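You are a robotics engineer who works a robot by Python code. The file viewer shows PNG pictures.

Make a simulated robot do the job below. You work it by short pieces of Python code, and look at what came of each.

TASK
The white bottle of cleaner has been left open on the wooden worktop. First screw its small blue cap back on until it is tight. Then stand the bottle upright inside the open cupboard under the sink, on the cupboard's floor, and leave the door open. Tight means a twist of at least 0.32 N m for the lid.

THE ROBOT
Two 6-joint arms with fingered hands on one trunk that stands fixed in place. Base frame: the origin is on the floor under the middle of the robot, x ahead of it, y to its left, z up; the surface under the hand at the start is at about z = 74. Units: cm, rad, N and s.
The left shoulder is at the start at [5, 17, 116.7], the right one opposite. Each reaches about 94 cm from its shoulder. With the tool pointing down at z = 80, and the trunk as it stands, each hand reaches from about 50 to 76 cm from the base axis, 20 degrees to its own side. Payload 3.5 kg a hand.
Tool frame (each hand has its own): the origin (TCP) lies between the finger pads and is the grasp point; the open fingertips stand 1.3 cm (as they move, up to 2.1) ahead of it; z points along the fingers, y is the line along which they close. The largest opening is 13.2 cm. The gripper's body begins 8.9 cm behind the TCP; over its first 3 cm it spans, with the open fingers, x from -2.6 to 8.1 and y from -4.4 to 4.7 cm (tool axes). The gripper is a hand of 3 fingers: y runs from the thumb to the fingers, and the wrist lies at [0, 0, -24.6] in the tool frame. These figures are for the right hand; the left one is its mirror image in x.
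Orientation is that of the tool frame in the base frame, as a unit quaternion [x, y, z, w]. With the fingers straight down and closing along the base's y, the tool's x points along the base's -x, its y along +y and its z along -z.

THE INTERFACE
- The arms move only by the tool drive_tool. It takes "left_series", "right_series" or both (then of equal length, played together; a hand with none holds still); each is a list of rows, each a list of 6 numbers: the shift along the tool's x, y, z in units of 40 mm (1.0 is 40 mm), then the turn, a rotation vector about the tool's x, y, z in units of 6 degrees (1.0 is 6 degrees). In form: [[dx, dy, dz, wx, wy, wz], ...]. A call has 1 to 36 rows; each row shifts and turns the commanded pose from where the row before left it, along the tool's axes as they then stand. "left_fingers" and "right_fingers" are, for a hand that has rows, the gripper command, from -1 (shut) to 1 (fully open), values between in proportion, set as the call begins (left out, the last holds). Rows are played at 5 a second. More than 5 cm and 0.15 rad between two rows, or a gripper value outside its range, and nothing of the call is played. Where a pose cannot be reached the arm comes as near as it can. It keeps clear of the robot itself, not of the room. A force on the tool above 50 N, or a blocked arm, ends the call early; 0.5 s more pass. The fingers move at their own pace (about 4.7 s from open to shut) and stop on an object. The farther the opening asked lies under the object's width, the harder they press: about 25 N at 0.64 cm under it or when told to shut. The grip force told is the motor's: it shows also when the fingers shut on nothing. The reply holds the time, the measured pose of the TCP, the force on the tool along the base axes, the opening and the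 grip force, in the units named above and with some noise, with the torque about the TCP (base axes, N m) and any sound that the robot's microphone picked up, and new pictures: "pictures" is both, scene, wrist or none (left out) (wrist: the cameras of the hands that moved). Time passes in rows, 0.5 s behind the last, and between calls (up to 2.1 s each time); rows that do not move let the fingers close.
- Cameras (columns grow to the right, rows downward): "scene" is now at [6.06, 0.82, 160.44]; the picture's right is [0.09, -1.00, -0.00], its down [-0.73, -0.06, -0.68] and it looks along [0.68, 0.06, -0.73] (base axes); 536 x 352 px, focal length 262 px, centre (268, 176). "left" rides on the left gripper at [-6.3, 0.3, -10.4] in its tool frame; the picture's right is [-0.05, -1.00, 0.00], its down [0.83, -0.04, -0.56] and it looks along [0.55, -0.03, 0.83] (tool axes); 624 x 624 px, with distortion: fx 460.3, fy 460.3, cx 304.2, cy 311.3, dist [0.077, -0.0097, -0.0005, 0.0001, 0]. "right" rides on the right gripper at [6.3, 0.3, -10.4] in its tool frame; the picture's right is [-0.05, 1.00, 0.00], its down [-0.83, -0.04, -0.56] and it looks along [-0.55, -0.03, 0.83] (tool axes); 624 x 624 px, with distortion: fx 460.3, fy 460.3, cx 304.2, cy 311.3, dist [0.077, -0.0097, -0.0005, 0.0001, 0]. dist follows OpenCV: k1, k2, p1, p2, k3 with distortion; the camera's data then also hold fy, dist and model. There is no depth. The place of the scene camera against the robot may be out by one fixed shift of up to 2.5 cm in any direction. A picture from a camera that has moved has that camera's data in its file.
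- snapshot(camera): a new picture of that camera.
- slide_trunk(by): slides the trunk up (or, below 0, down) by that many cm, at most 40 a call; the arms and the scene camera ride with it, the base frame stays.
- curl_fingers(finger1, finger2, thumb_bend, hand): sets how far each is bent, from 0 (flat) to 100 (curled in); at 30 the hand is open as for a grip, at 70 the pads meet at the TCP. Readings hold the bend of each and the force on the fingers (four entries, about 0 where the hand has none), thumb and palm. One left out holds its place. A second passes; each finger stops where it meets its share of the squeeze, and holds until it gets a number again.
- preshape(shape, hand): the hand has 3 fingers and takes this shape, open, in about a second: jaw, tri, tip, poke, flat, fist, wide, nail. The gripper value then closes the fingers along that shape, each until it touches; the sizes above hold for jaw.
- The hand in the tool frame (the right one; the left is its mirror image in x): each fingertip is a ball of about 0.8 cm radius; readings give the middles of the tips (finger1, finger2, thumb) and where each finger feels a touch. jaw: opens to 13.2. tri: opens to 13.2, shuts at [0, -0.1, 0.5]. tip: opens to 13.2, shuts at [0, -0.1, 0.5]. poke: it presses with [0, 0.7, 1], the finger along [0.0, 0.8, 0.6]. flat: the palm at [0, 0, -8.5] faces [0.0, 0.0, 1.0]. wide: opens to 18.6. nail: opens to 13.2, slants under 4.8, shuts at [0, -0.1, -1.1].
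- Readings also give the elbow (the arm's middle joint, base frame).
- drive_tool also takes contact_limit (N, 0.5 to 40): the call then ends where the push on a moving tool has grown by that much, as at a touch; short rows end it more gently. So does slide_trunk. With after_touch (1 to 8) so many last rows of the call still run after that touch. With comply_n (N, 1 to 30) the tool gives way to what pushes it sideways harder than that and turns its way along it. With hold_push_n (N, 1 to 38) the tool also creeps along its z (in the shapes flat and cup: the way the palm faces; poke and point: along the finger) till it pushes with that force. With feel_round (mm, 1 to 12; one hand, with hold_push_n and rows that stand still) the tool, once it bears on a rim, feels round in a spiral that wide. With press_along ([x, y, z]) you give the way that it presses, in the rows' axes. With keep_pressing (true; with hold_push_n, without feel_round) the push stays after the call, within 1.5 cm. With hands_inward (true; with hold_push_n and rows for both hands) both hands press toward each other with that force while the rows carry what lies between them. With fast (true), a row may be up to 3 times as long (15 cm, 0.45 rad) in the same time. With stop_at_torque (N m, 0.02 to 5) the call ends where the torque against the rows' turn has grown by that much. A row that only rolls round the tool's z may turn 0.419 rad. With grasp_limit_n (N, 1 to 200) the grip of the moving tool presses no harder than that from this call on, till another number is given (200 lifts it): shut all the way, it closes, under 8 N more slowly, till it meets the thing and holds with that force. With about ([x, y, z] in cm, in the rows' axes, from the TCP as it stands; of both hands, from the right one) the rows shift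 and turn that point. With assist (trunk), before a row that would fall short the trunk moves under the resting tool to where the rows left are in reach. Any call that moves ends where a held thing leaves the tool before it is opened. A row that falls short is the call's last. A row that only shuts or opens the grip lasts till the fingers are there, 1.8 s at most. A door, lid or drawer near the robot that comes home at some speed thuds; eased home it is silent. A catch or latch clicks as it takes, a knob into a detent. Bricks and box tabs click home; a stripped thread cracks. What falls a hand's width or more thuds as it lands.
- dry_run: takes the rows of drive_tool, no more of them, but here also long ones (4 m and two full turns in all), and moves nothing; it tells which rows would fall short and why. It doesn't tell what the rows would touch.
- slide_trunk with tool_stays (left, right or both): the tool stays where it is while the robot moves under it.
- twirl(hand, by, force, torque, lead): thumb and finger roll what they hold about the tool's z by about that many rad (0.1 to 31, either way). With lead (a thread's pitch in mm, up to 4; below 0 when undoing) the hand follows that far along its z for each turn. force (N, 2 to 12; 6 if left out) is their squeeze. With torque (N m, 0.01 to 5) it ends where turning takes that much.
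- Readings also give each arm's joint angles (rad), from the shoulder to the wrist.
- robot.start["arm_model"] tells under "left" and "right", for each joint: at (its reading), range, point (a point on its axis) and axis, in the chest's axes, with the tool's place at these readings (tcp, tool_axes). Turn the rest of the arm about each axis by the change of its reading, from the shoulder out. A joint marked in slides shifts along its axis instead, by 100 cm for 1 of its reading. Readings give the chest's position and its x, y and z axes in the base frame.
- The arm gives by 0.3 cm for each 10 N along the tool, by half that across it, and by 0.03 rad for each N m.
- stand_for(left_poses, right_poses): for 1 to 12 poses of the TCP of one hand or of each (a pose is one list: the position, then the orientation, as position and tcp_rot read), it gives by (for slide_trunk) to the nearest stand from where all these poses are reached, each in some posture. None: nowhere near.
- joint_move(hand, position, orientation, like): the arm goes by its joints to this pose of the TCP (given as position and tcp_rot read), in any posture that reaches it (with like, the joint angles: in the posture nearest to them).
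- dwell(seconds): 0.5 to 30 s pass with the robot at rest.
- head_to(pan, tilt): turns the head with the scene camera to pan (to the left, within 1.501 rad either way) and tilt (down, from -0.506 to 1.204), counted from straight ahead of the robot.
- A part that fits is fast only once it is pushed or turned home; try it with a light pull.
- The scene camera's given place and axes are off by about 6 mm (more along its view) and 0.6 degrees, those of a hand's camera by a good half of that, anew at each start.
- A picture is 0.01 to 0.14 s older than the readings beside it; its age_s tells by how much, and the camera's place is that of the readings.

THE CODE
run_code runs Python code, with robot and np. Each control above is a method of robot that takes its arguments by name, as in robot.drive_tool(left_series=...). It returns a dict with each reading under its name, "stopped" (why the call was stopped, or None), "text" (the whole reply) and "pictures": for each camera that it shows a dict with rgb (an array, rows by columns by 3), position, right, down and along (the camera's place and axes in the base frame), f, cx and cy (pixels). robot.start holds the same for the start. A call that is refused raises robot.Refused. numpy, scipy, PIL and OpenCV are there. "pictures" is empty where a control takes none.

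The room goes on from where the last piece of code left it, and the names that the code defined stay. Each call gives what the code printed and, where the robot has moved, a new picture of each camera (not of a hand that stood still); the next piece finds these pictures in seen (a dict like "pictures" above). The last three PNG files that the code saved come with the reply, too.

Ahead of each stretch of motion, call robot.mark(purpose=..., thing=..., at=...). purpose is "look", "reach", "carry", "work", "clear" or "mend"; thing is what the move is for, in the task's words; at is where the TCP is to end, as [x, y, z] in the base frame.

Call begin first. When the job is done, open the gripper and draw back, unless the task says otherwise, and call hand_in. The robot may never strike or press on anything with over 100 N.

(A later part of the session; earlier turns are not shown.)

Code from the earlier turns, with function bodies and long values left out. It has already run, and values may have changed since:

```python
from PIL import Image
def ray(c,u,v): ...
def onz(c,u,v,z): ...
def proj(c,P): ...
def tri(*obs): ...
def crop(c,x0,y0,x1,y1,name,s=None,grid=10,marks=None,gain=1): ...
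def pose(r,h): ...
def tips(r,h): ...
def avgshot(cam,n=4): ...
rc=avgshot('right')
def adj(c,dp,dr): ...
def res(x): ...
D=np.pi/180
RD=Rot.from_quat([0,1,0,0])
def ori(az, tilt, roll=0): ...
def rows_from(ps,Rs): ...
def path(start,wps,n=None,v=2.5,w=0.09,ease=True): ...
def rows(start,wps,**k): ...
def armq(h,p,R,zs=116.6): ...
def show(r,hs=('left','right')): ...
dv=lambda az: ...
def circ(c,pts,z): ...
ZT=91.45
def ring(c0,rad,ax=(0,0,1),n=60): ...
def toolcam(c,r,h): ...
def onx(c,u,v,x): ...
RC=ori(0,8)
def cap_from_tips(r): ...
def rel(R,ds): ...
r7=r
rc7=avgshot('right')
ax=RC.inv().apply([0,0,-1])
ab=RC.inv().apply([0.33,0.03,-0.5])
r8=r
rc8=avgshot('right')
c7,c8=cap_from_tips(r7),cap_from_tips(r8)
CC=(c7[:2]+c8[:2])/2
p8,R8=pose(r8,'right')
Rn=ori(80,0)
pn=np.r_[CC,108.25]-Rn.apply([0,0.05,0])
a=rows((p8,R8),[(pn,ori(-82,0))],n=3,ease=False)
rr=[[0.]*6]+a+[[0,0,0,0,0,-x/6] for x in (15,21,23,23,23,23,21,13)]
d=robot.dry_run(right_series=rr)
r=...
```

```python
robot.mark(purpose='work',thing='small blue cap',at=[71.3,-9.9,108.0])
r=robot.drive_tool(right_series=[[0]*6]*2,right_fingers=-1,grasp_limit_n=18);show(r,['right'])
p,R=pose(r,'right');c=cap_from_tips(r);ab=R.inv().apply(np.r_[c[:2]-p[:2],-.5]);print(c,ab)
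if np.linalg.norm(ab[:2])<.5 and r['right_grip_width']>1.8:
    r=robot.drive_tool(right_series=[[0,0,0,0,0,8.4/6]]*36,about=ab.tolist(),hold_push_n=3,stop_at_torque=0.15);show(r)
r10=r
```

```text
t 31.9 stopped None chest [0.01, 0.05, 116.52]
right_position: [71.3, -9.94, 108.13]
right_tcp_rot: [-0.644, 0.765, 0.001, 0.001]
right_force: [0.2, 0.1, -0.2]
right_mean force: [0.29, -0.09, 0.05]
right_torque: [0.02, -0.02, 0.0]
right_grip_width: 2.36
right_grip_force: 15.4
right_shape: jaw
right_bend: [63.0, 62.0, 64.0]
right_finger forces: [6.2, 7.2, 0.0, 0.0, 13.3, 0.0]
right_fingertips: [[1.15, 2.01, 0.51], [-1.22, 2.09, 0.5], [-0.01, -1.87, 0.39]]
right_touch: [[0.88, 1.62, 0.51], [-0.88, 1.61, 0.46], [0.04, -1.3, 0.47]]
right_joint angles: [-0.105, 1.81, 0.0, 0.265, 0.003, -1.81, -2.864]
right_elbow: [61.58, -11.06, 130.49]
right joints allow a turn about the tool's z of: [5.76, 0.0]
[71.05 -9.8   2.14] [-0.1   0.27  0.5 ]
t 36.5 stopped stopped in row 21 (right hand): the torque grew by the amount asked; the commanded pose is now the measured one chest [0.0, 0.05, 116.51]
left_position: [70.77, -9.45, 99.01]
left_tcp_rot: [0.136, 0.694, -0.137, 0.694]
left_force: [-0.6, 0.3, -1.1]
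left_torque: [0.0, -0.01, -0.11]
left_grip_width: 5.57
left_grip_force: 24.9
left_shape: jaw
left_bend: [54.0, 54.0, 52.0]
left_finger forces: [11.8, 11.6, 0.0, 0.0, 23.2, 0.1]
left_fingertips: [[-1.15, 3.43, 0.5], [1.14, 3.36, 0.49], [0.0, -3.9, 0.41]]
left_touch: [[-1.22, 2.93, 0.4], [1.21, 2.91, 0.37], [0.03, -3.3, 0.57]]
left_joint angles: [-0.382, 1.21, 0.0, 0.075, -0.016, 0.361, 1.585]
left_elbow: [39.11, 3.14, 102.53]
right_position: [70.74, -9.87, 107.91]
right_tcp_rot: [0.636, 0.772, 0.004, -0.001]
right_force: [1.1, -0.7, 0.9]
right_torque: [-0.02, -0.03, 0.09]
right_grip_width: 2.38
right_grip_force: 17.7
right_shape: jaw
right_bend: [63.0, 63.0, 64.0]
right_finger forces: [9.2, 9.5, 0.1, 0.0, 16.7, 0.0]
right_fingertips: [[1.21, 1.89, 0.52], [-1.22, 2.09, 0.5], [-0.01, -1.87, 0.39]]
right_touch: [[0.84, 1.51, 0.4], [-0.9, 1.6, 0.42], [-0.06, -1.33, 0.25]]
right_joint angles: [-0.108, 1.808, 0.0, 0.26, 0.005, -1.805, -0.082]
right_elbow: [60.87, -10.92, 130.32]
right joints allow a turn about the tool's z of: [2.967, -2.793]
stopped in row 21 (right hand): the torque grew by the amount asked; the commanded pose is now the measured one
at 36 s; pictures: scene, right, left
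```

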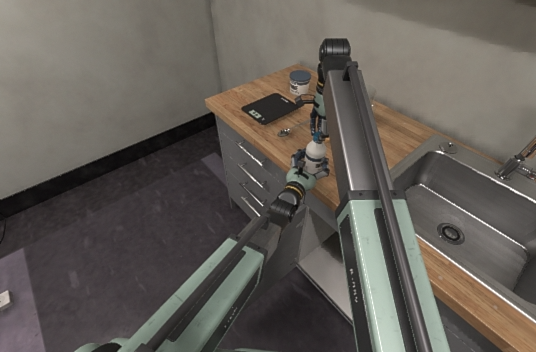

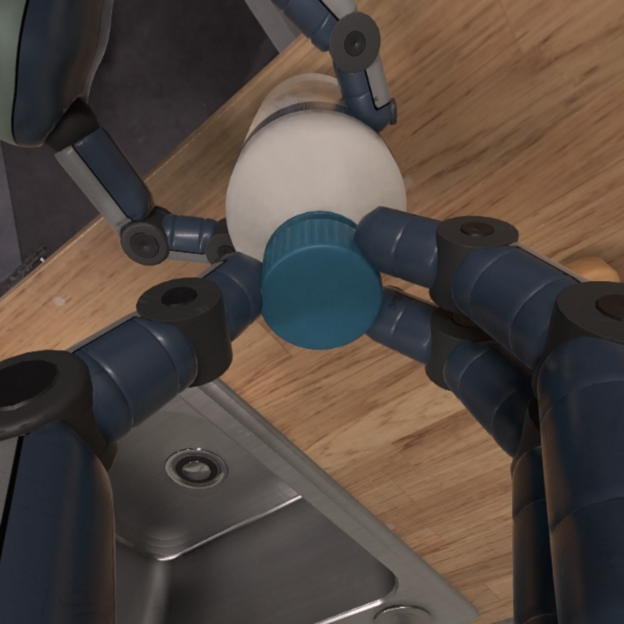

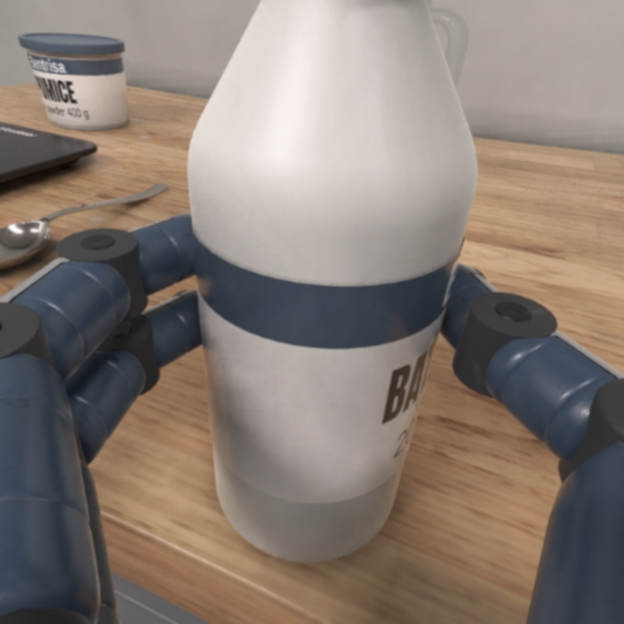

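```python
rc10=avgshot('right')
p,R=pose(r10,'right');c=cap_from_tips(r10);ab=R.inv().apply(np.r_[c[:2]-p[:2],-.5]);print(c,ab)
robot.mark(purpose='work',thing='small blue cap',at=[70.8,-9.8,107.9])
r=robot.drive_tool(right_series=[[0,0,0,0,0,2/6]]*25,about=ab.tolist(),right_fingers=-1,grasp_limit_n=25,hold_push_n=3,stop_at_torque=0.32);show(r);r11=r
rc11=avgshot('right')
Image.fromarray(np.hstack([(255*(c_['rgb'][190:360,240:410]/255.)**.6).astype(np.uint8) for c_ in(rc10,rc11)])).resize((1360,680),Image.BICUBIC).save('b.png')
```

```text
[71.02 -9.96  2.13] [-0.15  0.25  0.5 ]
t 39.6 stopped stopped in row 8 (right hand): the torque grew by the amount asked; the commanded pose is now the measured one chest [0.0, 0.07, 116.51]
left_position: [70.79, -9.67, 99.13]
left_tcp_rot: [0.141, 0.693, -0.143, 0.692]
left_force: [0.8, 2.0, -1.6]
left_torque: [-0.06, -0.02, -0.32]
left_grip_width: 5.54
left_grip_force: 25.4
left_shape: jaw
left_bend: [54.0, 54.0, 52.0]
left_finger forces: [13.1, 12.7, 0.0, 0.0, 23.7, 0.0]
left_fingertips: [[-1.2, 3.51, 0.5], [1.18, 3.5, 0.5], [0.06, -3.8, 0.42]]
left_touch: [[-1.2, 2.91, 0.52], [1.11, 3.0, 0.46], [0.01, -3.26, 0.55]]
left_joint angles: [-0.375, 1.21, 0.0, 0.075, -0.079, 0.361, 1.648]
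left_elbow: [39.57, 3.26, 102.48]
right_position: [70.77, -9.85, 107.88]
right_tcp_rot: [0.713, 0.701, 0.002, 0.002]
right_force: [-0.3, -1.6, 0.5]
right_torque: [0.03, -0.01, 0.33]
right_grip_width: 2.42
right_grip_force: 24.8
right_shape: jaw
right_bend: [64.0, 63.0, 64.0]
right_finger forces: [13.3, 11.8, 0.1, 0.0, 24.9, 0.0]
right_fingertips: [[1.21, 1.88, 0.45], [-1.22, 2.09, 0.5], [-0.01, -1.87, 0.39]]
right_touch: [[0.94, 1.44, 0.41], [-1.08, 1.66, 0.43], [0.02, -1.22, 0.45]]
right_joint angles: [-0.11, 1.808, 0.0, 0.26, 0.0, -1.803, 0.127]
right_elbow: [61.12, -10.65, 130.38]
right joints allow a turn about the tool's z of: [2.793, -3.142]
stopped in row 8 (right hand): the torque grew by the amount asked; the commanded pose is now the measured one
at 40 s; pictures: scene, right, left, b.png
```

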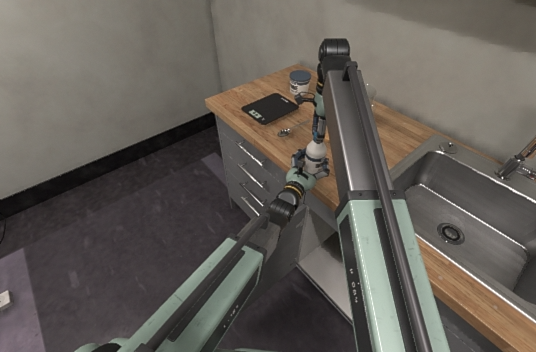

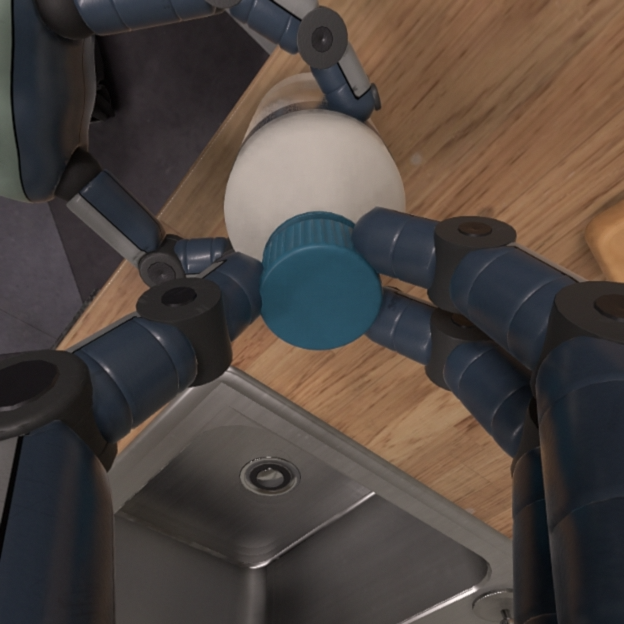

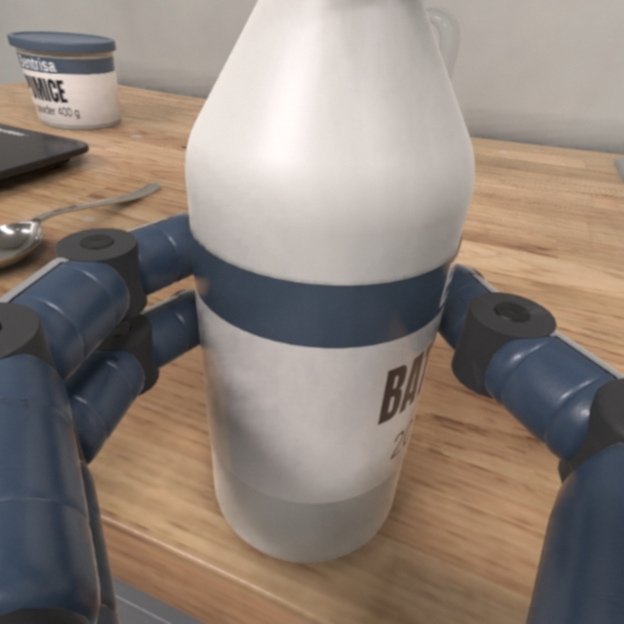

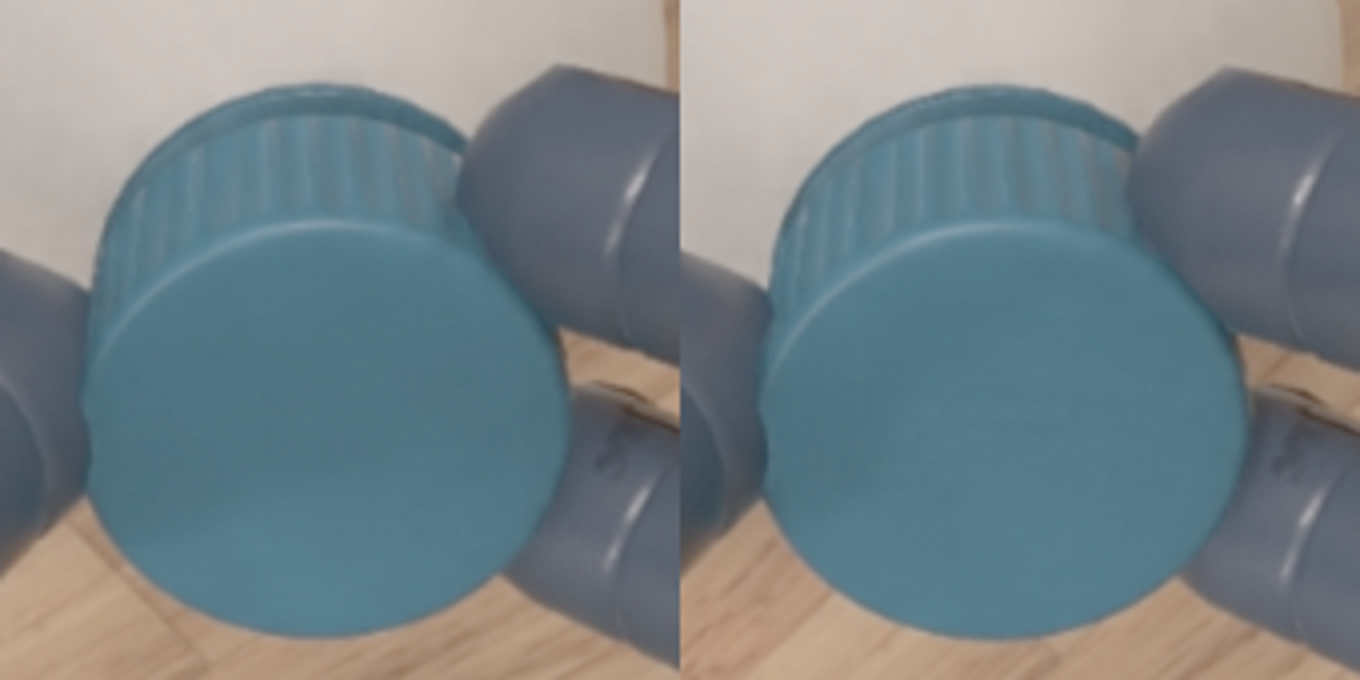

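```python
robot.mark(purpose='work',thing='small blue cap',at=[70.8,-9.8,107.9])
r=robot.drive_tool(right_series=[[0,0,0,0,0,1.3/6]]*3,about=ab.tolist(),stop_at_torque=0.22);show(r);r12=r
```

```text
t 40.6 stopped None chest [0.0, 0.06, 116.52]
left_position: [70.76, -9.72, 99.14]
left_tcp_rot: [0.141, 0.694, -0.144, 0.692]
left_force: [0.5, 2.3, 0.0]
left_torque: [-0.09, -0.01, -0.41]
left_grip_width: 5.54
left_grip_force: 24.7
left_shape: jaw
left_bend: [54.0, 54.0, 52.0]
left_finger forces: [13.5, 13.2, 0.1, 0.0, 24.4, 0.0]
left_fingertips: [[-1.2, 3.51, 0.5], [1.18, 3.5, 0.5], [0.06, -3.8, 0.42]]
left_touch: [[-1.14, 3.0, 0.47], [1.1, 3.03, 0.55], [0.08, -3.27, 0.54]]
left_joint angles: [-0.375, 1.21, 0.0, 0.075, -0.087, 0.361, 1.655]
left_elbow: [39.43, 3.42, 102.66]
right_position: [70.72, -9.84, 107.9]
right_tcp_rot: [0.736, 0.677, 0.001, 0.001]
right_force: [-0.7, -1.5, -0.1]
right_torque: [-0.05, 0.02, 0.44]
right_grip_width: 2.4
right_grip_force: 24.9
right_shape: jaw
right_bend: [64.0, 63.0, 64.0]
right_finger forces: [14.1, 12.1, 0.1, 0.0, 25.6, 0.1]
right_fingertips: [[1.21, 1.88, 0.45], [-1.22, 2.09, 0.5], [-0.01, -1.87, 0.39]]
right_touch: [[0.96, 1.41, 0.35], [-1.06, 1.64, 0.54], [0.02, -1.3, 0.37]]
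right_joint angles: [-0.112, 1.808, 0.0, 0.258, -0.002, -1.803, 0.192]
right_elbow: [61.0, -10.45, 130.51]
right joints allow a turn about the tool's z of: [2.793, -3.142]
at 41 s; pictures: scene, right, left
```

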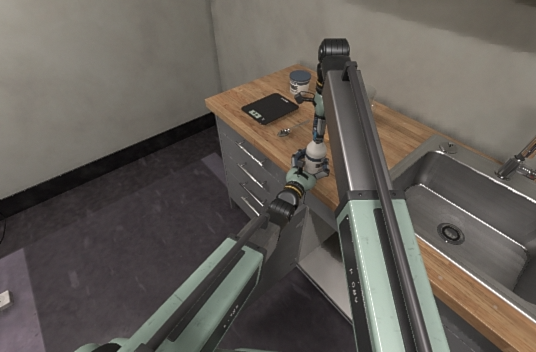

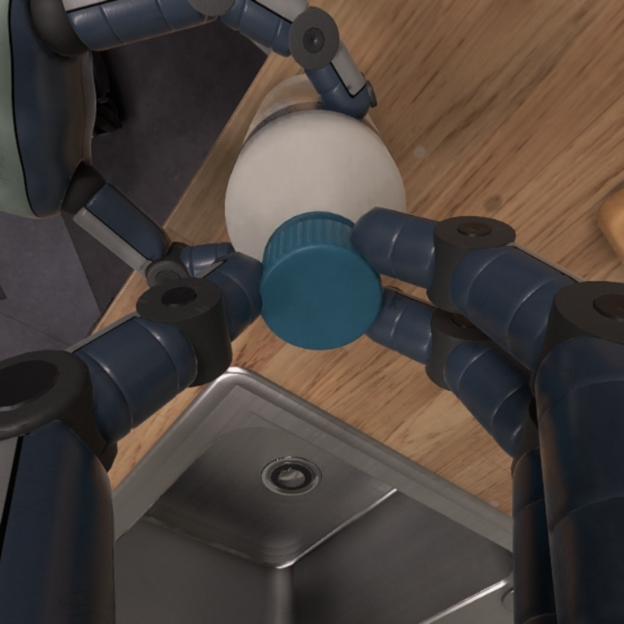

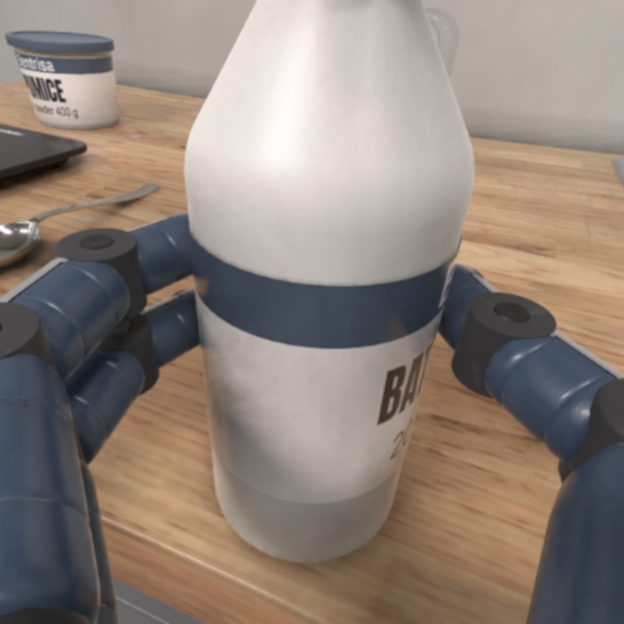

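```python
robot.mark(purpose='clear',thing='small blue cap',at=[69.5,-10.2,113])
p,R=pose(r12,'right')
r=robot.drive_tool(right_series=[[0.]*6]+rel(R,[[-.1,0,1],[-.4,-.1,1.8],[-.7,-.3,2.3]]),right_fingers=-0.3);show(r);r13=r
rc13=avgshot('right');s13=avgshot('scene')
crop(rc13,220,110,420,290,'b.png',s=5,grid=10,gain=1.5)
crop(s13,295,110,345,170,'c.png',grid=5)
def radial(x,y,z): return (np.array([x,y,z],float),ori(np.arctan2(y-17,x-4.97)/D,90))
LW=[radial(70.4,-8.5,100.8),radial(67,-0.4,100.3),radial(62.6,-2,93.5),radial(55.5,-8.8,86.8),radial(48,-16.5,84)]
ps,Rs=path(pose(r13,'left'),LW,n=24)
nn=np.array([.707,-.707,0]);tt=np.array([-.707,-.707,0])
for p_,R_ in zip(ps,Rs):print(p_,round(p_@nn,1),armq('left',p_,R_)[:4])
lr=rows_from(ps,Rs)
p,R=pose(r13,'right')
def rp(az,el,L,tilt,roll):
    R=ori(az,tilt,roll);w=np.array([4.97,-17,116.6])+L*(np.cos(el*D)*dv(az)+[0,0,np.sin(el*D)]);return w+R.apply([0,0,24.63]),R
RW=[rp(2,33,61,45,95),rp(-3,45.5,59,100,92)];print([x[0] for x in RW])
pr_,Rr_=path((p,R),RW,n=20)
print(np.array([armq('right',a,b) for a,b in zip(pr_,Rr_)])[::2])
rr=rows_from(pr_,Rr_)+[[0.]*6]*4
print(robot.dry_run(left_series=lr,right_series=rr)['text'])
Tg=radial(65,-36.8,23.5)
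print(robot.stand_for(left_poses=[Tg[0].tolist()+Tg[1].as_quat().tolist()])['text'])
print('drain',onz(rc,102,150,74))
```

```text
t 42.7 stopped None chest [0.0, 0.05, 116.52]
left_position: [70.82, -9.65, 99.13]
left_tcp_rot: [0.138, 0.695, -0.139, 0.692]
left_force: [0.0, -0.3, -0.9]
left_torque: [0.0, -0.02, -0.01]
left_grip_width: 5.54
left_grip_force: 25.7
left_shape: jaw
left_bend: [54.0, 54.0, 52.0]
left_finger forces: [12.2, 12.2, 0.0, 0.0, 24.7, 0.0]
left_fingertips: [[-1.18, 3.4, 0.54], [1.24, 3.37, 0.5], [0.06, -3.8, 0.42]]
left_touch: [[-1.22, 2.89, 0.48], [1.18, 2.89, 0.52], [-0.01, -3.36, 0.38]]
left_joint angles: [-0.379, 1.21, 0.0, 0.075, -0.042, 0.361, 1.611]
left_elbow: [39.3, 3.5, 102.59]
right_position: [69.59, -9.96, 112.96]
right_tcp_rot: [0.739, 0.673, 0.002, 0.001]
right_force: [-0.1, 0.1, 0.0]
right_torque: [0.02, 0.0, -0.02]
right_grip_width: 4.7
right_grip_force: 0.1
right_shape: jaw
right_bend: [56.0, 56.0, 56.0]
right_finger forces: [0.1, 0.0, 0.0, 0.1, 0.0, 0.0]
right_fingertips: [[1.17, 3.14, 0.45], [-1.24, 3.13, 0.46], [0.05, -3.21, 0.39]]
right_joint angles: [-0.108, 1.885, 0.0, 0.262, -0.002, -1.88, 0.204]
right_elbow: [59.75, -11.26, 134.66]
right joints allow a turn about the tool's z of: [2.793, -3.142]
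[70.82 -9.65 99.13] 56.9 [-21.74 -20.52  49.56  20.32]
[ 70.66  -9.19 100.09] 56.5 [-21.59 -19.65  48.94  19.53]
[ 70.41  -8.52 100.8 ] 55.8 [-21.3  -19.11  48.27  19.1 ]
[ 70.04  -7.4  100.79] 54.8 [-20.61 -19.41  47.57  19.41]
[ 69.53  -5.7  100.75] 53.2 [-19.3  -19.9   46.59  19.9 ]
[ 68.89  -3.63 100.66] 51.3 [-17.57 -20.54  45.42  20.56]
[ 68.12  -1.66 100.54] 49.3 [-15.98 -21.29  44.24  21.33]
[ 67.26  -0.48 100.36] 47.9 [-15.45 -22.06  43.23  22.07]
[66.31 -0.47 99.78] 47.2 [-15.76 -23.25  42.61  23.26]
[65.22 -0.79 98.05] 46.7 [-16.24 -25.9   42.46  25.91]
[64.02 -1.3  95.77] 46.2 [-17.06 -29.25  42.63  29.26]
[62.77 -1.92 93.71] 45.7 [-18.1  -32.32  42.82  32.32]
[61.5 -2.7 92.2] 45.4 [-18.88 -34.71  42.86  34.71]
[60.21 -3.82 90.74] 45.3 [-20.17 -36.93  43.04  36.94]
[58.9  -5.17 89.4 ] 45.3 [-21.89 -38.93  43.29  38.94]
[57.58 -6.6  88.23] 45.4 [-23.85 -40.66  43.54  40.67]
[56.27 -8.02 87.26] 45.4 [-25.88 -42.12  43.74  42.12]
[54.98 -9.32 86.52] 45.5 [-27.68 -43.33  43.83  43.33]
[ 53.73 -10.57  85.88] 45.5 [-29.29 -44.38  43.91  44.39]
[ 52.53 -11.79  85.33] 45.5 [-30.94 -45.28  44.    45.28]
[ 51.4  -12.95  84.88] 45.5 [-32.57 -46.    44.09  46.01]
[ 50.36 -14.02  84.54] 45.5 [-34.14 -46.57  44.15  46.57]
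[ 49.44 -14.99  84.28] 45.6 [-35.58 -46.99  44.2   46.99]
[ 48.64 -15.82  84.11] 45.6 [-36.85 -47.28  44.23  47.28]
[ 48.  -16.5  84. ] 45.6 [-37.9  -47.47  44.24  47.47]
[array([ 73.5 , -14.61, 132.41]), array([ 70.49, -20.43, 162.96])]
[[   6.2    17.92   68.2   107.67  179.96]
 [   5.7    20.55   67.19  103.73 -179.48]
 [   4.92   24.07   65.73   97.78 -179.  ]
 [   3.84   27.98   63.89   90.05 -178.94]
 [   2.46   31.89   61.7    80.88 -179.62]
 [   1.38   35.65   60.     72.29 -179.52]
 [   0.41   38.86   59.02   63.72 -179.14]
 [  -0.61   41.37   58.53   55.06 -179.09]
 [  -1.58   43.25   58.47   47.   -179.3 ]
 [  -2.41   44.61   58.69   40.25 -179.65]
 [  -3.     45.5    59.     35.5   180.  ]]
left hand would fall short: row 13, 14, 15, 16, 17, 18, 19, 20, 21, 22, 23, 24 (row 13: the arm would meet the robot's body; short by 1.3 cm and 0.017 rad; the last pose is in reach with the trunk moved by -65.0 cm; with assist the robot looks for a place from which the rows are in reach)
left fingertips at the last pose, as now bent (base frame): [[50.5, -14.2, 85.0], [50.5, -14.2, 82.6], [46.0, -19.8, 83.8]]
right fingertips at the last pose, as now bent (base frame): [[70.4, -19.4, 166.1], [70.3, -21.8, 166.0], [71.4, -20.5, 159.8]]
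by: None
drain [ 61.39 -61.79  74.  ]
at 43 s; pictures: scene, right, left, b.png, c.png
```

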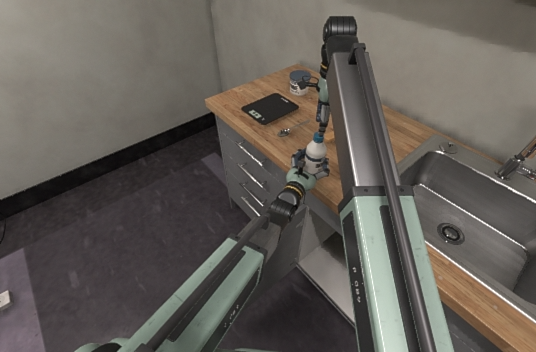

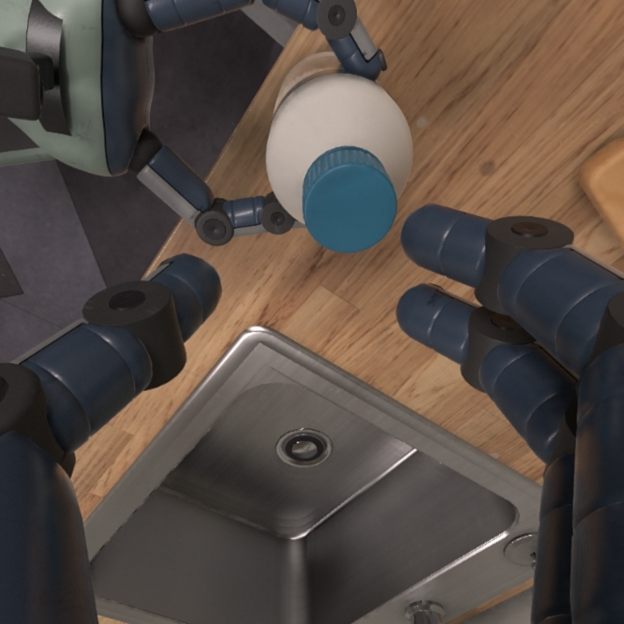

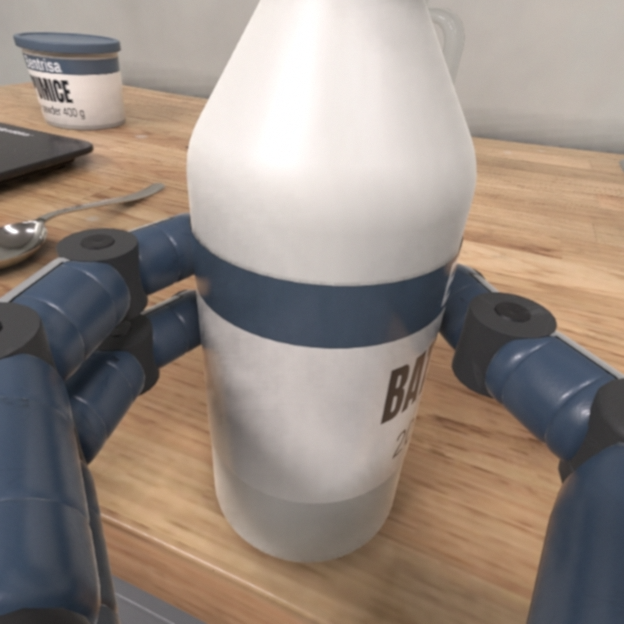

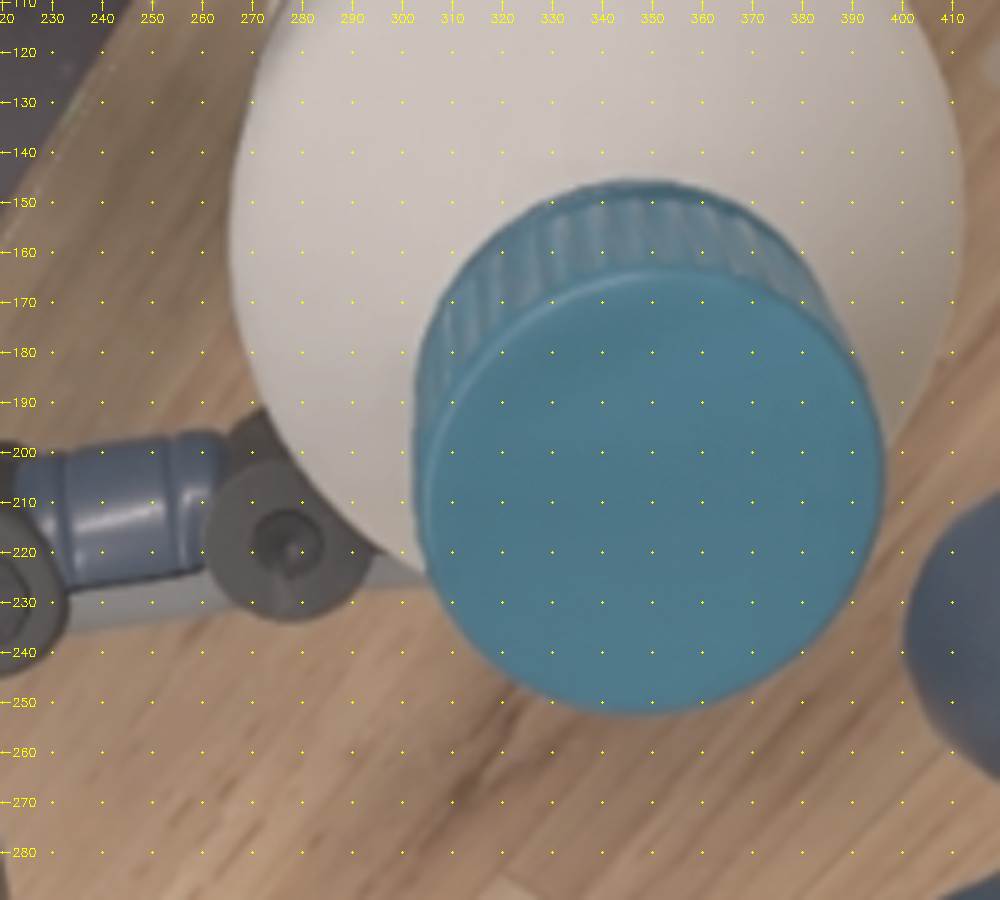

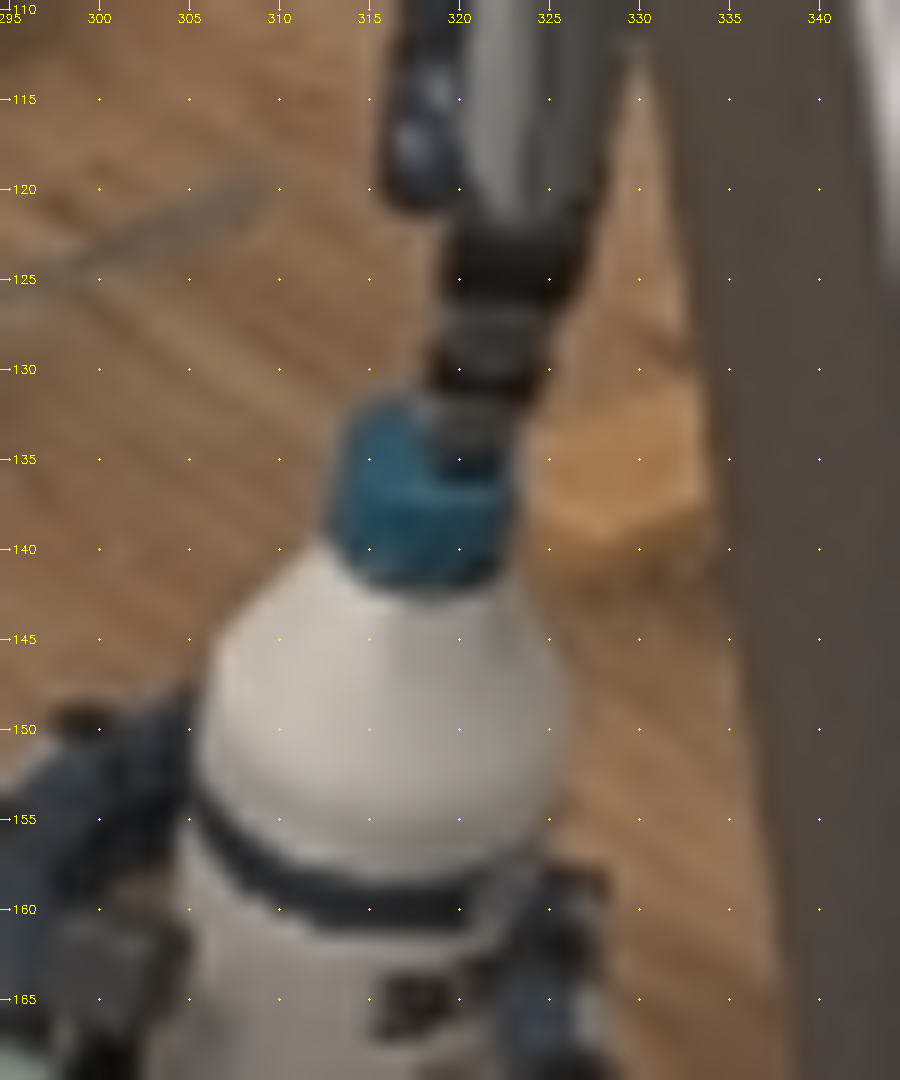

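```python
import re,time
def lp(az,el,L,tilt=90,daz=0,zs=116.6):
    R=ori(az+daz,tilt);w=np.array([4.97,17,zs])+L*(np.cos(el*D)*dv(az)+[0,0,np.sin(el*D)]);return w+R.apply([0,0,24.63]),R
t0=time.time()
for az in(-10,-20,-25,-30,-35,-40,-45,-55):
  for L in (44,62):
    els=np.arange(-10,-46,-1.5)
    W=[pose(r13,'left')]+[lp(az,e,L) for e in els]
    lr=rows_from([w[0] for w in W],[w[1] for w in W])
    W=[pose(r13,'right')]+RW
    rr=rows_from([w[0] for w in W],[w[1] for w in W])
    lr=[[0.]*6]*2+lr;rr=rr+[[0.]*6]*(len(lr)-2)
    tx=robot.dry_run(left_series=lr,right_series=rr)['text'].split('\n')[0]
    m=re.search(r'\(row (\d+): ([^;]*);',tx)
    print(az,L,(els[int(m.group(1))-3],m.group(2)) if m else tx)
print(time.time()-t0)
```

```text
-10 44 (np.float64(-40.0), "the arm would meet the robot's body")
-10 62 (np.float64(-38.5), "the arm would meet the robot's body")
-20 44 (np.float64(-37.0), "the arm would meet the robot's body")
-20 62 (np.float64(-37.0), "the arm would meet the robot's body")
-25 44 (np.float64(-35.5), "the arm would meet the robot's body")
-25 62 (np.float64(-35.5), "the arm would meet the robot's body")
-30 44 (np.float64(-34.0), "the arm would meet the robot's body")
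-30 62 (np.float64(-34.0), "the arm would meet the robot's body")
-35 44 (np.float64(-31.0), "the arm would meet the robot's body")
-35 62 (np.float64(-31.0), "the arm would meet the robot's body")
-40 44 (np.float64(-29.5), "the arm would meet the robot's body")
-40 62 (np.float64(-29.5), "the arm would meet the robot's body")
-45 44 (np.float64(-28.0), "the arm would meet the robot's body")
-45 62 (np.float64(-28.0), "the arm would meet the robot's body")
-55 44 (np.float64(-22.0), "the arm would meet the robot's body")
-55 62 (np.float64(-22.0), "the arm would meet the robot's body")
9.508995056152344
at 43 s; pictures: scene
```

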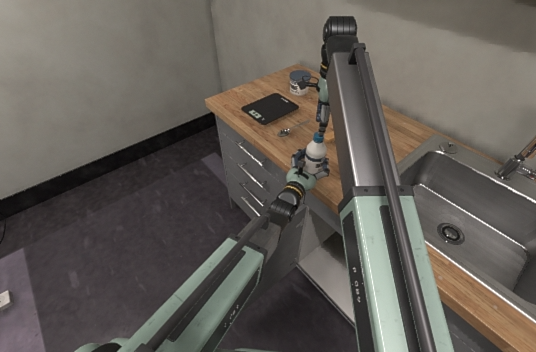

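```python
aslist=lambda T:T[0].tolist()+T[1].as_quat().tolist()
for az,h,haz in[(-35,58,-45),(-33,58,-48),(-30,58,-52)]:
  for z in(22,24,27):
    R_=ori(haz,90);T_=(np.array([4.97,17,z])+h*dv(az)+R_.apply([0,0,24.63]),R_)
    print(az,z,T_[0],round(T_[0]@nn,1),round(T_[0]@tt,1),robot.stand_for(left_poses=[aslist(T_)])['text'])
n=30
u=np.linspace(0,1,n+1);e=0.45*u+0.55*(3*u*u-2*u**3)
p,R=pose(r13,'right');q0=armq('right',p,R);yaw0=(R*RD.inv()).as_rotvec()[2]/D;print(q0,yaw0)
Pr=[];Qr=[]
for x in e:
    az=q0[0]+(-103-q0[0])*x;L=q0[2]+(43.5-q0[2])*(1-(1-x)**1.5);el=q0[1]+(20-q0[1])*x
    R_=ori(yaw0+(az-q0[0])*1.0-20*x,0)
    Pr.append(np.array([4.97,-17,116.6])+L*(np.cos(el*D)*dv(az)+[0,0,np.sin(el*D)])-[0,0,24.63]);Qr.append(R_)
Pr[0]=p;Qr[0]=R
rr=rows_from(Pr,Qr);print('max step',np.linalg.norm(np.array(rr)[:,:3],axis=1).max()*4,Pr[-1],Pr[-1]@nn)
pl,Rl=pose(r13,'left');ql=armq('left',pl,Rl)
m=20;u=np.linspace(0,1,m+1);x_=np.clip((u-.08)/.92,0,1);e=0.3*x_+0.7*(3*x_**2-2*x_**3)
Pl=[];Ql=[]
h0=ql[2]*np.cos(ql[1]*D)
for uu,x in zip(u,e):
    z=pl[2]+1.9*np.sin(min(uu/.2,1)*np.pi/2)-2.5*max(0,(uu-.85)/.15)**1.5
    R_=ori(-22.5+(-88+22.5)*x,90)
    Pl.append(np.array([4.97,17,z])+(h0+(39.6-h0)*x)*dv(ql[0])+R_.apply([0,0,24.63]));Ql.append(R_)
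Pl[0]=pl;Ql[0]=Rl
lr=[[0.]*6]*(n-m)+rows_from(Pl,Ql)
for a,b,c in zip(Pl[::2],Ql[::2],Pr[n-m::2]):print(a,round(a@nn,1),round(a@tt,1),armq('left',a,b),c)
print(robot.dry_run(left_series=lr,right_series=rr)['text'])
```

```text
-35 22 [ 69.9  -33.68  22.  ] 73.2 -25.6 by: None
-35 24 [ 69.9  -33.68  24.  ] 73.2 -25.6 by: None
-35 27 [ 69.9  -33.68  27.  ] 73.2 -25.6 by: -60.0
-33 22 [ 70.09 -32.89  22.  ] 72.8 -26.3 by: None
-33 24 [ 70.09 -32.89  24.  ] 72.8 -26.3 by: None
-33 27 [ 70.09 -32.89  27.  ] 72.8 -26.3 by: -60.0
-30 22 [ 70.36 -31.41  22.  ] 72.0 -27.5 by: None
-30 24 [ 70.36 -31.41  24.  ] 72.0 -27.5 by: None
-30 27 [ 70.36 -31.41  27.  ] 72.0 -27.5 by: -60.0
[  6.2   17.92  68.2  107.67 179.96] -95.35219157491316
max step 4.346567612066095 [ -4.23 -56.83 106.85] 37.19083206095726
[70.82 -9.65 99.13] 56.9 -43.2 [-21.74 -20.52  49.56  20.32  -2.45] [ 54.67 -40.97 110.47]
[ 70.71  -9.79 100.47] 56.9 -43.1 [-21.74 -19.18  49.08  19.22  -3.81] [ 48.44 -46.98 109.84]
[ 69.53 -11.27 101.03] 57.1 -41.2 [-21.74 -18.73  48.49  19.48 -16.58] [ 41.44 -51.93 109.23]
[ 67.45 -13.46 101.03] 57.2 -38.2 [-21.74 -18.99  47.84  22.39 -33.31] [ 34.04 -55.63 108.66]
[ 64.45 -15.95 101.03] 56.8 -34.3 [-21.74 -19.34  47.02  27.81 -48.29] [ 26.61 -58.05 108.15]
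[ 60.65 -18.33 101.03] 55.8 -29.9 [-21.74 -19.73  46.11  35.13 -59.35] [ 19.49 -59.3  107.71]
[ 56.31 -20.25 101.03] 54.1 -25.5 [-21.74 -20.16  45.18  43.37 -67.13] [ 12.97 -59.59 107.36]
[ 51.84 -21.52 101.03] 51.9 -21.4 [-21.74 -20.58  44.28  51.58 -72.67] [  7.24 -59.21 107.1 ]
[ 47.75 -22.15 101.03] 49.4 -18.1 [-21.74 -20.97  43.5   58.91 -76.64] [  2.41 -58.44 106.93]
[ 44.53 -22.32 100.55] 47.3 -15.7 [-21.74 -21.88  43.08  64.73 -79.08] [ -1.42 -57.56 106.85]
[ 42.61 -22.28  98.53] 45.9 -14.4 [-21.74 -24.53  43.53  68.52 -79.65] [ -4.23 -56.83 106.85]
every row is in reach
left fingertips at the last pose, as now bent (base frame): [[46.0, -22.7, 99.5], [46.0, -22.7, 97.1], [38.8, -22.8, 98.3]]
right fingertips at the last pose, as now bent (base frame): [[-5.6, -60.0, 106.3], [-7.3, -58.3, 106.3], [-2.0, -54.6, 106.4]]
at 43 s; pictures: scene
```

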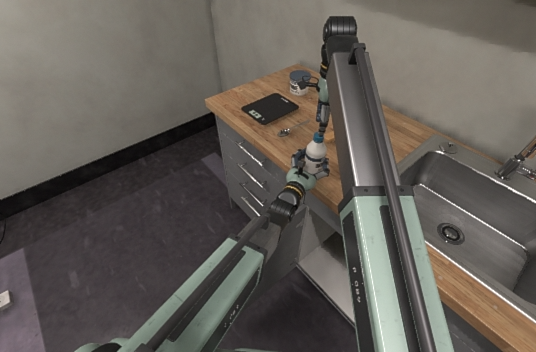

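```python
for az,h,haz,tilt in[(-30,58,-52,90),(-30,62,-52,90),(-30,52,-52,90),(-25,60,-60,90),(-35,62,-45,90),(-10,58,-10,90),(10,58,10,90),(-30,58,-52,80),(-35,60,-45,75)]:
  out=[]
  for z in(20,22,23,24,25,26,28,32):
    R_=ori(haz,tilt);P_=np.array([4.97,17,z])+h*dv(az)+R_.apply([0,0,24.63]);P_[2]=z
    out.append((z,robot.stand_for(left_poses=[aslist((P_,R_))])['by']))
  print(az,h,haz,tilt,round(P_@nn,1),round(P_@tt,1),out)
R_=ori(-52,90);P_=np.array([70.36,-31.41,23.5])
print(robot.dry_run(left_series=rows_from([pl,P_],[Rl,R_]))['text'])
```

```text
-30 58 -52 90 72.0 -27.5 [(20, None), (22, None), (23, None), (24, None), (25, -60.0), (26, -60.0), (28, -60.0), (32, -60.0)]
-30 62 -52 90 75.8 -28.6 [(20, None), (22, None), (23, None), (24, None), (25, None), (26, None), (28, None), (32, None)]
-30 52 -52 90 66.2 -26.0 [(20, None), (22, None), (23, None), (24, -60.0), (25, -60.0), (26, -60.0), (28, -60.0), (32, -60.0)]
-25 60 -60 90 71.7 -29.7 [(20, None), (22, None), (23, None), (24, None), (25, None), (26, None), (28, None), (32, -60.0)]
-35 62 -45 90 77.2 -26.3 [(20, None), (22, None), (23, None), (24, None), (25, None), (26, None), (28, None), (32, None)]
-10 58 -10 90 59.2 -62.9 [(20, None), (22, None), (23, None), (24, None), (25, -60.0), (26, -60.0), (28, -60.0), (32, -60.0)]
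10 58 10 90 38.9 -83.2 [(20, None), (22, None), (23, None), (24, None), (25, -60.0), (26, -60.0), (28, -60.0), (32, -60.0)]
-30 58 -52 80 71.6 -27.6 [(20, None), (22, -60.0), (23, -60.0), (24, -60.0), (25, -60.0), (26, -60.0), (28, -60.0), (32, -60.0)]
-35 60 -45 75 74.4 -26.0 [(20, None), (22, None), (23, -60.0), (24, -60.0), (25, -60.0), (26, -60.0), (28, -60.0), (32, -60.0)]
left hand would fall short: row 1 (row 1: the arm would meet the robot's body; short by 62.3 cm and 0.401 rad; the last pose is in reach with the trunk moved by -65.0 cm; with assist the robot looks for a place from which the rows are in reach)
left fingertips at the last pose, as now bent (base frame): [[73.6, -29.7, 24.6], [73.6, -29.7, 22.2], [67.9, -34.1, 23.3]]
at 43 s; pictures: scene
```

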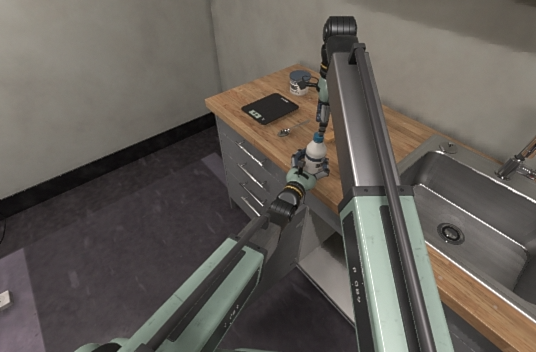

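```python
Qr=[pose(r13,'right')[1]]*len(Pr)
rr=rows_from(Pr,Qr)
d=robot.dry_run(left_series=lr,right_series=rr);print(d['text'])
if 'every row' in d['text']:
    robot.mark(purpose='carry',thing='white bottle of cleaner',at=Pl[-1].tolist())
    r=robot.drive_tool(left_series=lr,right_series=rr);show(r);r14=r
```

```text
every row is in reach
left fingertips at the last pose, as now bent (base frame): [[46.0, -22.7, 99.5], [46.0, -22.7, 97.1], [38.8, -22.8, 98.3]]
right fingertips at the last pose, as now bent (base frame): [[-1.0, -56.0, 106.3], [-1.3, -58.4, 106.3], [-7.4, -56.6, 106.4]]
t 49.8 stopped None chest [-0.17, -0.06, 116.58]
left_position: [42.55, -22.3, 98.18]
left_tcp_rot: [0.492, 0.509, -0.49, 0.509]
left_force: [0.2, -1.1, -2.1]
left_torque: [0.02, 0.02, 0.02]
left_grip_width: 5.53
left_grip_force: 25.0
left_shape: jaw
left_bend: [54.0, 54.0, 52.0]
left_finger forces: [12.2, 12.3, 0.0, 0.1, 24.3, 0.0]
left_fingertips: [[-1.18, 3.4, 0.54], [1.24, 3.37, 0.5], [0.06, -3.8, 0.42]]
left_touch: [[-1.24, 2.91, 0.51], [1.23, 2.88, 0.41], [-0.05, -3.31, 0.36]]
left_joint angles: [-0.377, 1.138, 0.0, 0.016, -1.391, 1.196, 2.672]
left_elbow: [33.36, 5.79, 102.51]
right_position: [-4.09, -56.81, 106.84]
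right_tcp_rot: [0.74, 0.673, 0.002, 0.001]
right_force: [0.0, 0.3, 0.7]
right_torque: [-0.05, 0.0, -0.01]
right_grip_width: 4.7
right_grip_force: 0.0
right_shape: jaw
right_bend: [56.0, 56.0, 56.0]
right_finger forces: [0.1, 0.0, 0.0, 0.1, 0.0, 0.0]
right_fingertips: [[1.17, 3.14, 0.45], [-1.24, 3.13, 0.46], [0.05, -3.21, 0.39]]
right_joint angles: [1.798, 1.92, 0.0, 0.014, 0.005, -1.92, -1.702]
right_elbow: [-1.89, -47.67, 128.21]
left joints allow a turn about the tool's z of: [5.585, -0.349]
right joints allow a turn about the tool's z of: [4.712, -1.222]
at 50 s; pictures: scene, right, left
```

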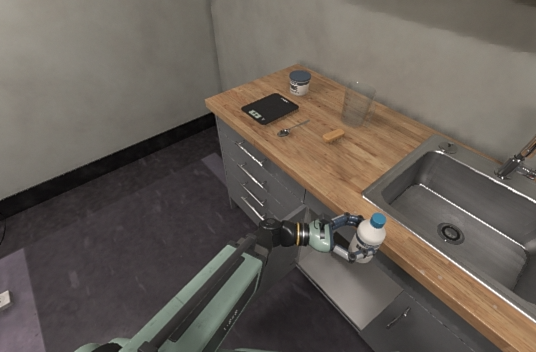

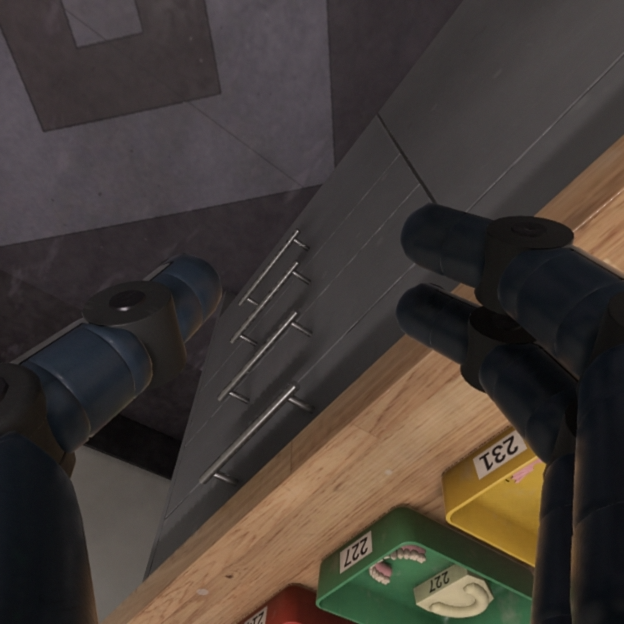

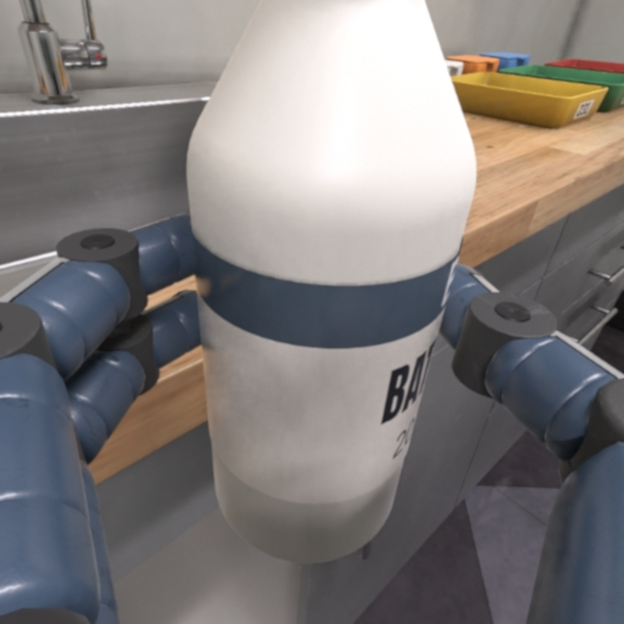

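```python
l14=seen['left'];rc14=seen['right']
E=[onz(l14,105,427,ZT),onz(l14,470,224,ZT),onz(l14,620,150,ZT),onz(rc14,130,600,ZT),onz(rc14,400,365,ZT)]
print([(round(e@nn,1),round(e@tt,1)) for e in E])
p,R=pose(r14,'left');print('tips n',tips(r14,'left')@nn,'wrist t',(p-R.apply([0,0,24.6]))@tt)
if min(e@nn for e in E[:2])>51.3:
    robot.mark(purpose='carry',thing='white bottle of cleaner',at=[42.6,-22.3,34.2])
    r=robot.slide_trunk(by=-40);show(r);r15=r
```

```text
[(np.float64(51.6), np.float64(-18.5)), (np.float64(53.3), np.float64(9.8)), (np.float64(54.1), np.float64(42.5)), (np.float64(50.9), np.float64(93.0)), (np.float64(52.0), np.float64(51.4))]
tips n [48.56 48.51 43.57] wrist t -31.071698829481587
t 54.9 stopped None chest [-0.04, -0.18, 76.69]
left_position: [42.64, -22.23, 58.35]
left_tcp_rot: [0.492, 0.509, -0.49, 0.509]
left_force: [0.3, 0.7, -1.4]
left_torque: [0.06, 0.01, -0.02]
left_grip_width: 5.53
left_grip_force: 25.3
left_shape: jaw
left_bend: [54.0, 54.0, 52.0]
left_finger forces: [12.2, 12.4, 0.0, 0.0, 24.5, 0.0]
left_fingertips: [[-1.18, 3.4, 0.54], [1.24, 3.37, 0.5], [0.06, -3.8, 0.42]]
left_touch: [[-1.22, 2.87, 0.45], [1.18, 2.9, 0.35], [0.03, -3.32, 0.42]]
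left_joint angles: [-0.377, 1.136, 0.0, 0.016, -1.389, 1.197, 2.67]
left_elbow: [33.22, 5.85, 62.43]
right_position: [-4.2, -56.84, 66.8]
right_tcp_rot: [0.74, 0.673, 0.002, 0.001]
right_force: [-0.4, -0.4, -0.1]
right_torque: [0.0, 0.0, 0.0]
right_grip_width: 4.7
right_grip_force: 0.0
right_shape: jaw
right_bend: [56.0, 56.0, 56.0]
right_finger forces: [0.0, 0.0, 0.0, 0.1, 0.0, 0.0]
right_fingertips: [[1.17, 3.14, 0.45], [-1.24, 3.13, 0.46], [0.05, -3.21, 0.39]]
right_joint angles: [1.798, 1.92, 0.0, 0.014, 0.005, -1.92, -1.702]
right_elbow: [-1.89, -47.55, 88.37]
at 55 s; pictures: scene, right, left
```

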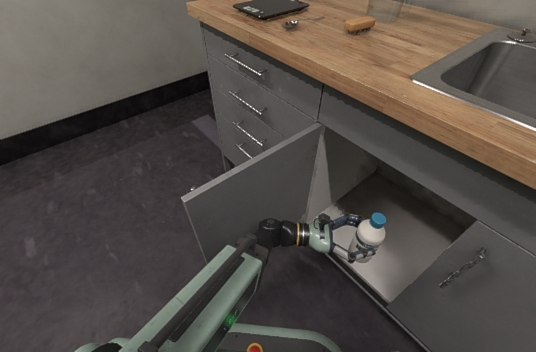

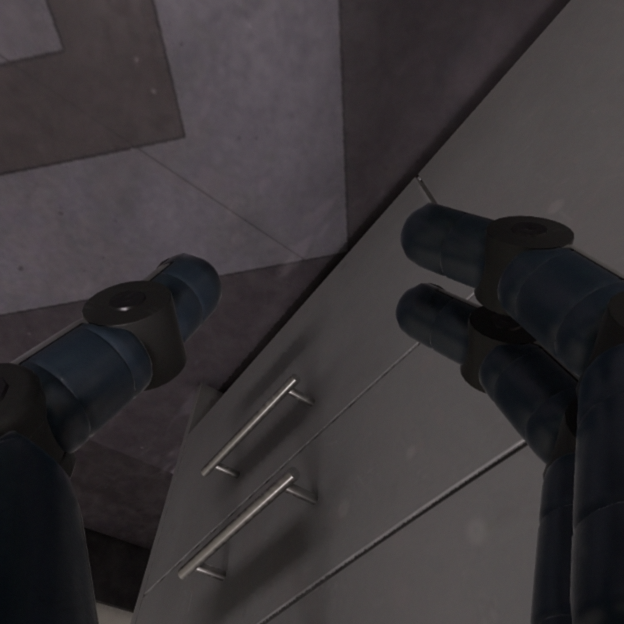

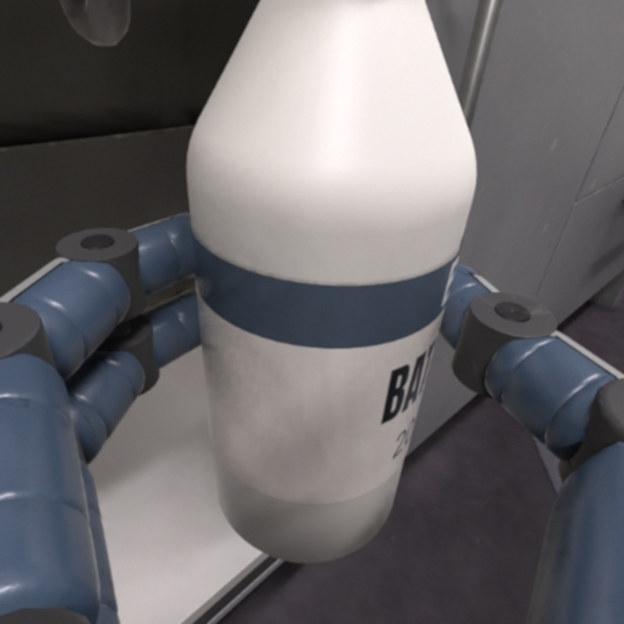

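```python
s15=avgshot('scene');l15=avgshot('left')
r=robot.slide_trunk(by=-24.5);show(r,['left']);r16=r;print(r['right_force'],r['trunk travel left (down, up)'])
s16=avgshot('scene');l16=avgshot('left')
crop(s15,290,110,500,330,'a.png',gain=1.6,s=5)
crop(s16,290,50,536,300,'b.png',gain=1.6,s=5)
```

```text
t 58.2 stopped None chest [-0.04, 0.01, 52.13]
left_position: [42.63, -22.07, 33.86]
left_tcp_rot: [0.493, 0.509, -0.489, 0.509]
left_force: [-0.4, -0.1, -2.3]
left_torque: [0.01, 0.01, -0.01]
left_grip_width: 5.53
left_grip_force: 25.1
left_shape: jaw
left_bend: [54.0, 54.0, 52.0]
left_finger forces: [12.2, 12.3, 0.0, 0.1, 24.5, 0.0]
left_fingertips: [[-1.18, 3.4, 0.54], [1.24, 3.37, 0.5], [0.06, -3.8, 0.42]]
left_touch: [[-1.26, 2.88, 0.48], [1.19, 2.84, 0.45], [0.07, -3.33, 0.47]]
left_joint angles: [-0.375, 1.138, 0.0, 0.016, -1.391, 1.197, 2.672]
left_elbow: [33.65, 5.61, 38.08]
[-0.4, 0.3, -0.2] [-0.7, 70.3]
at 58 s; pictures: scene, right, left, a.png, b.png
```

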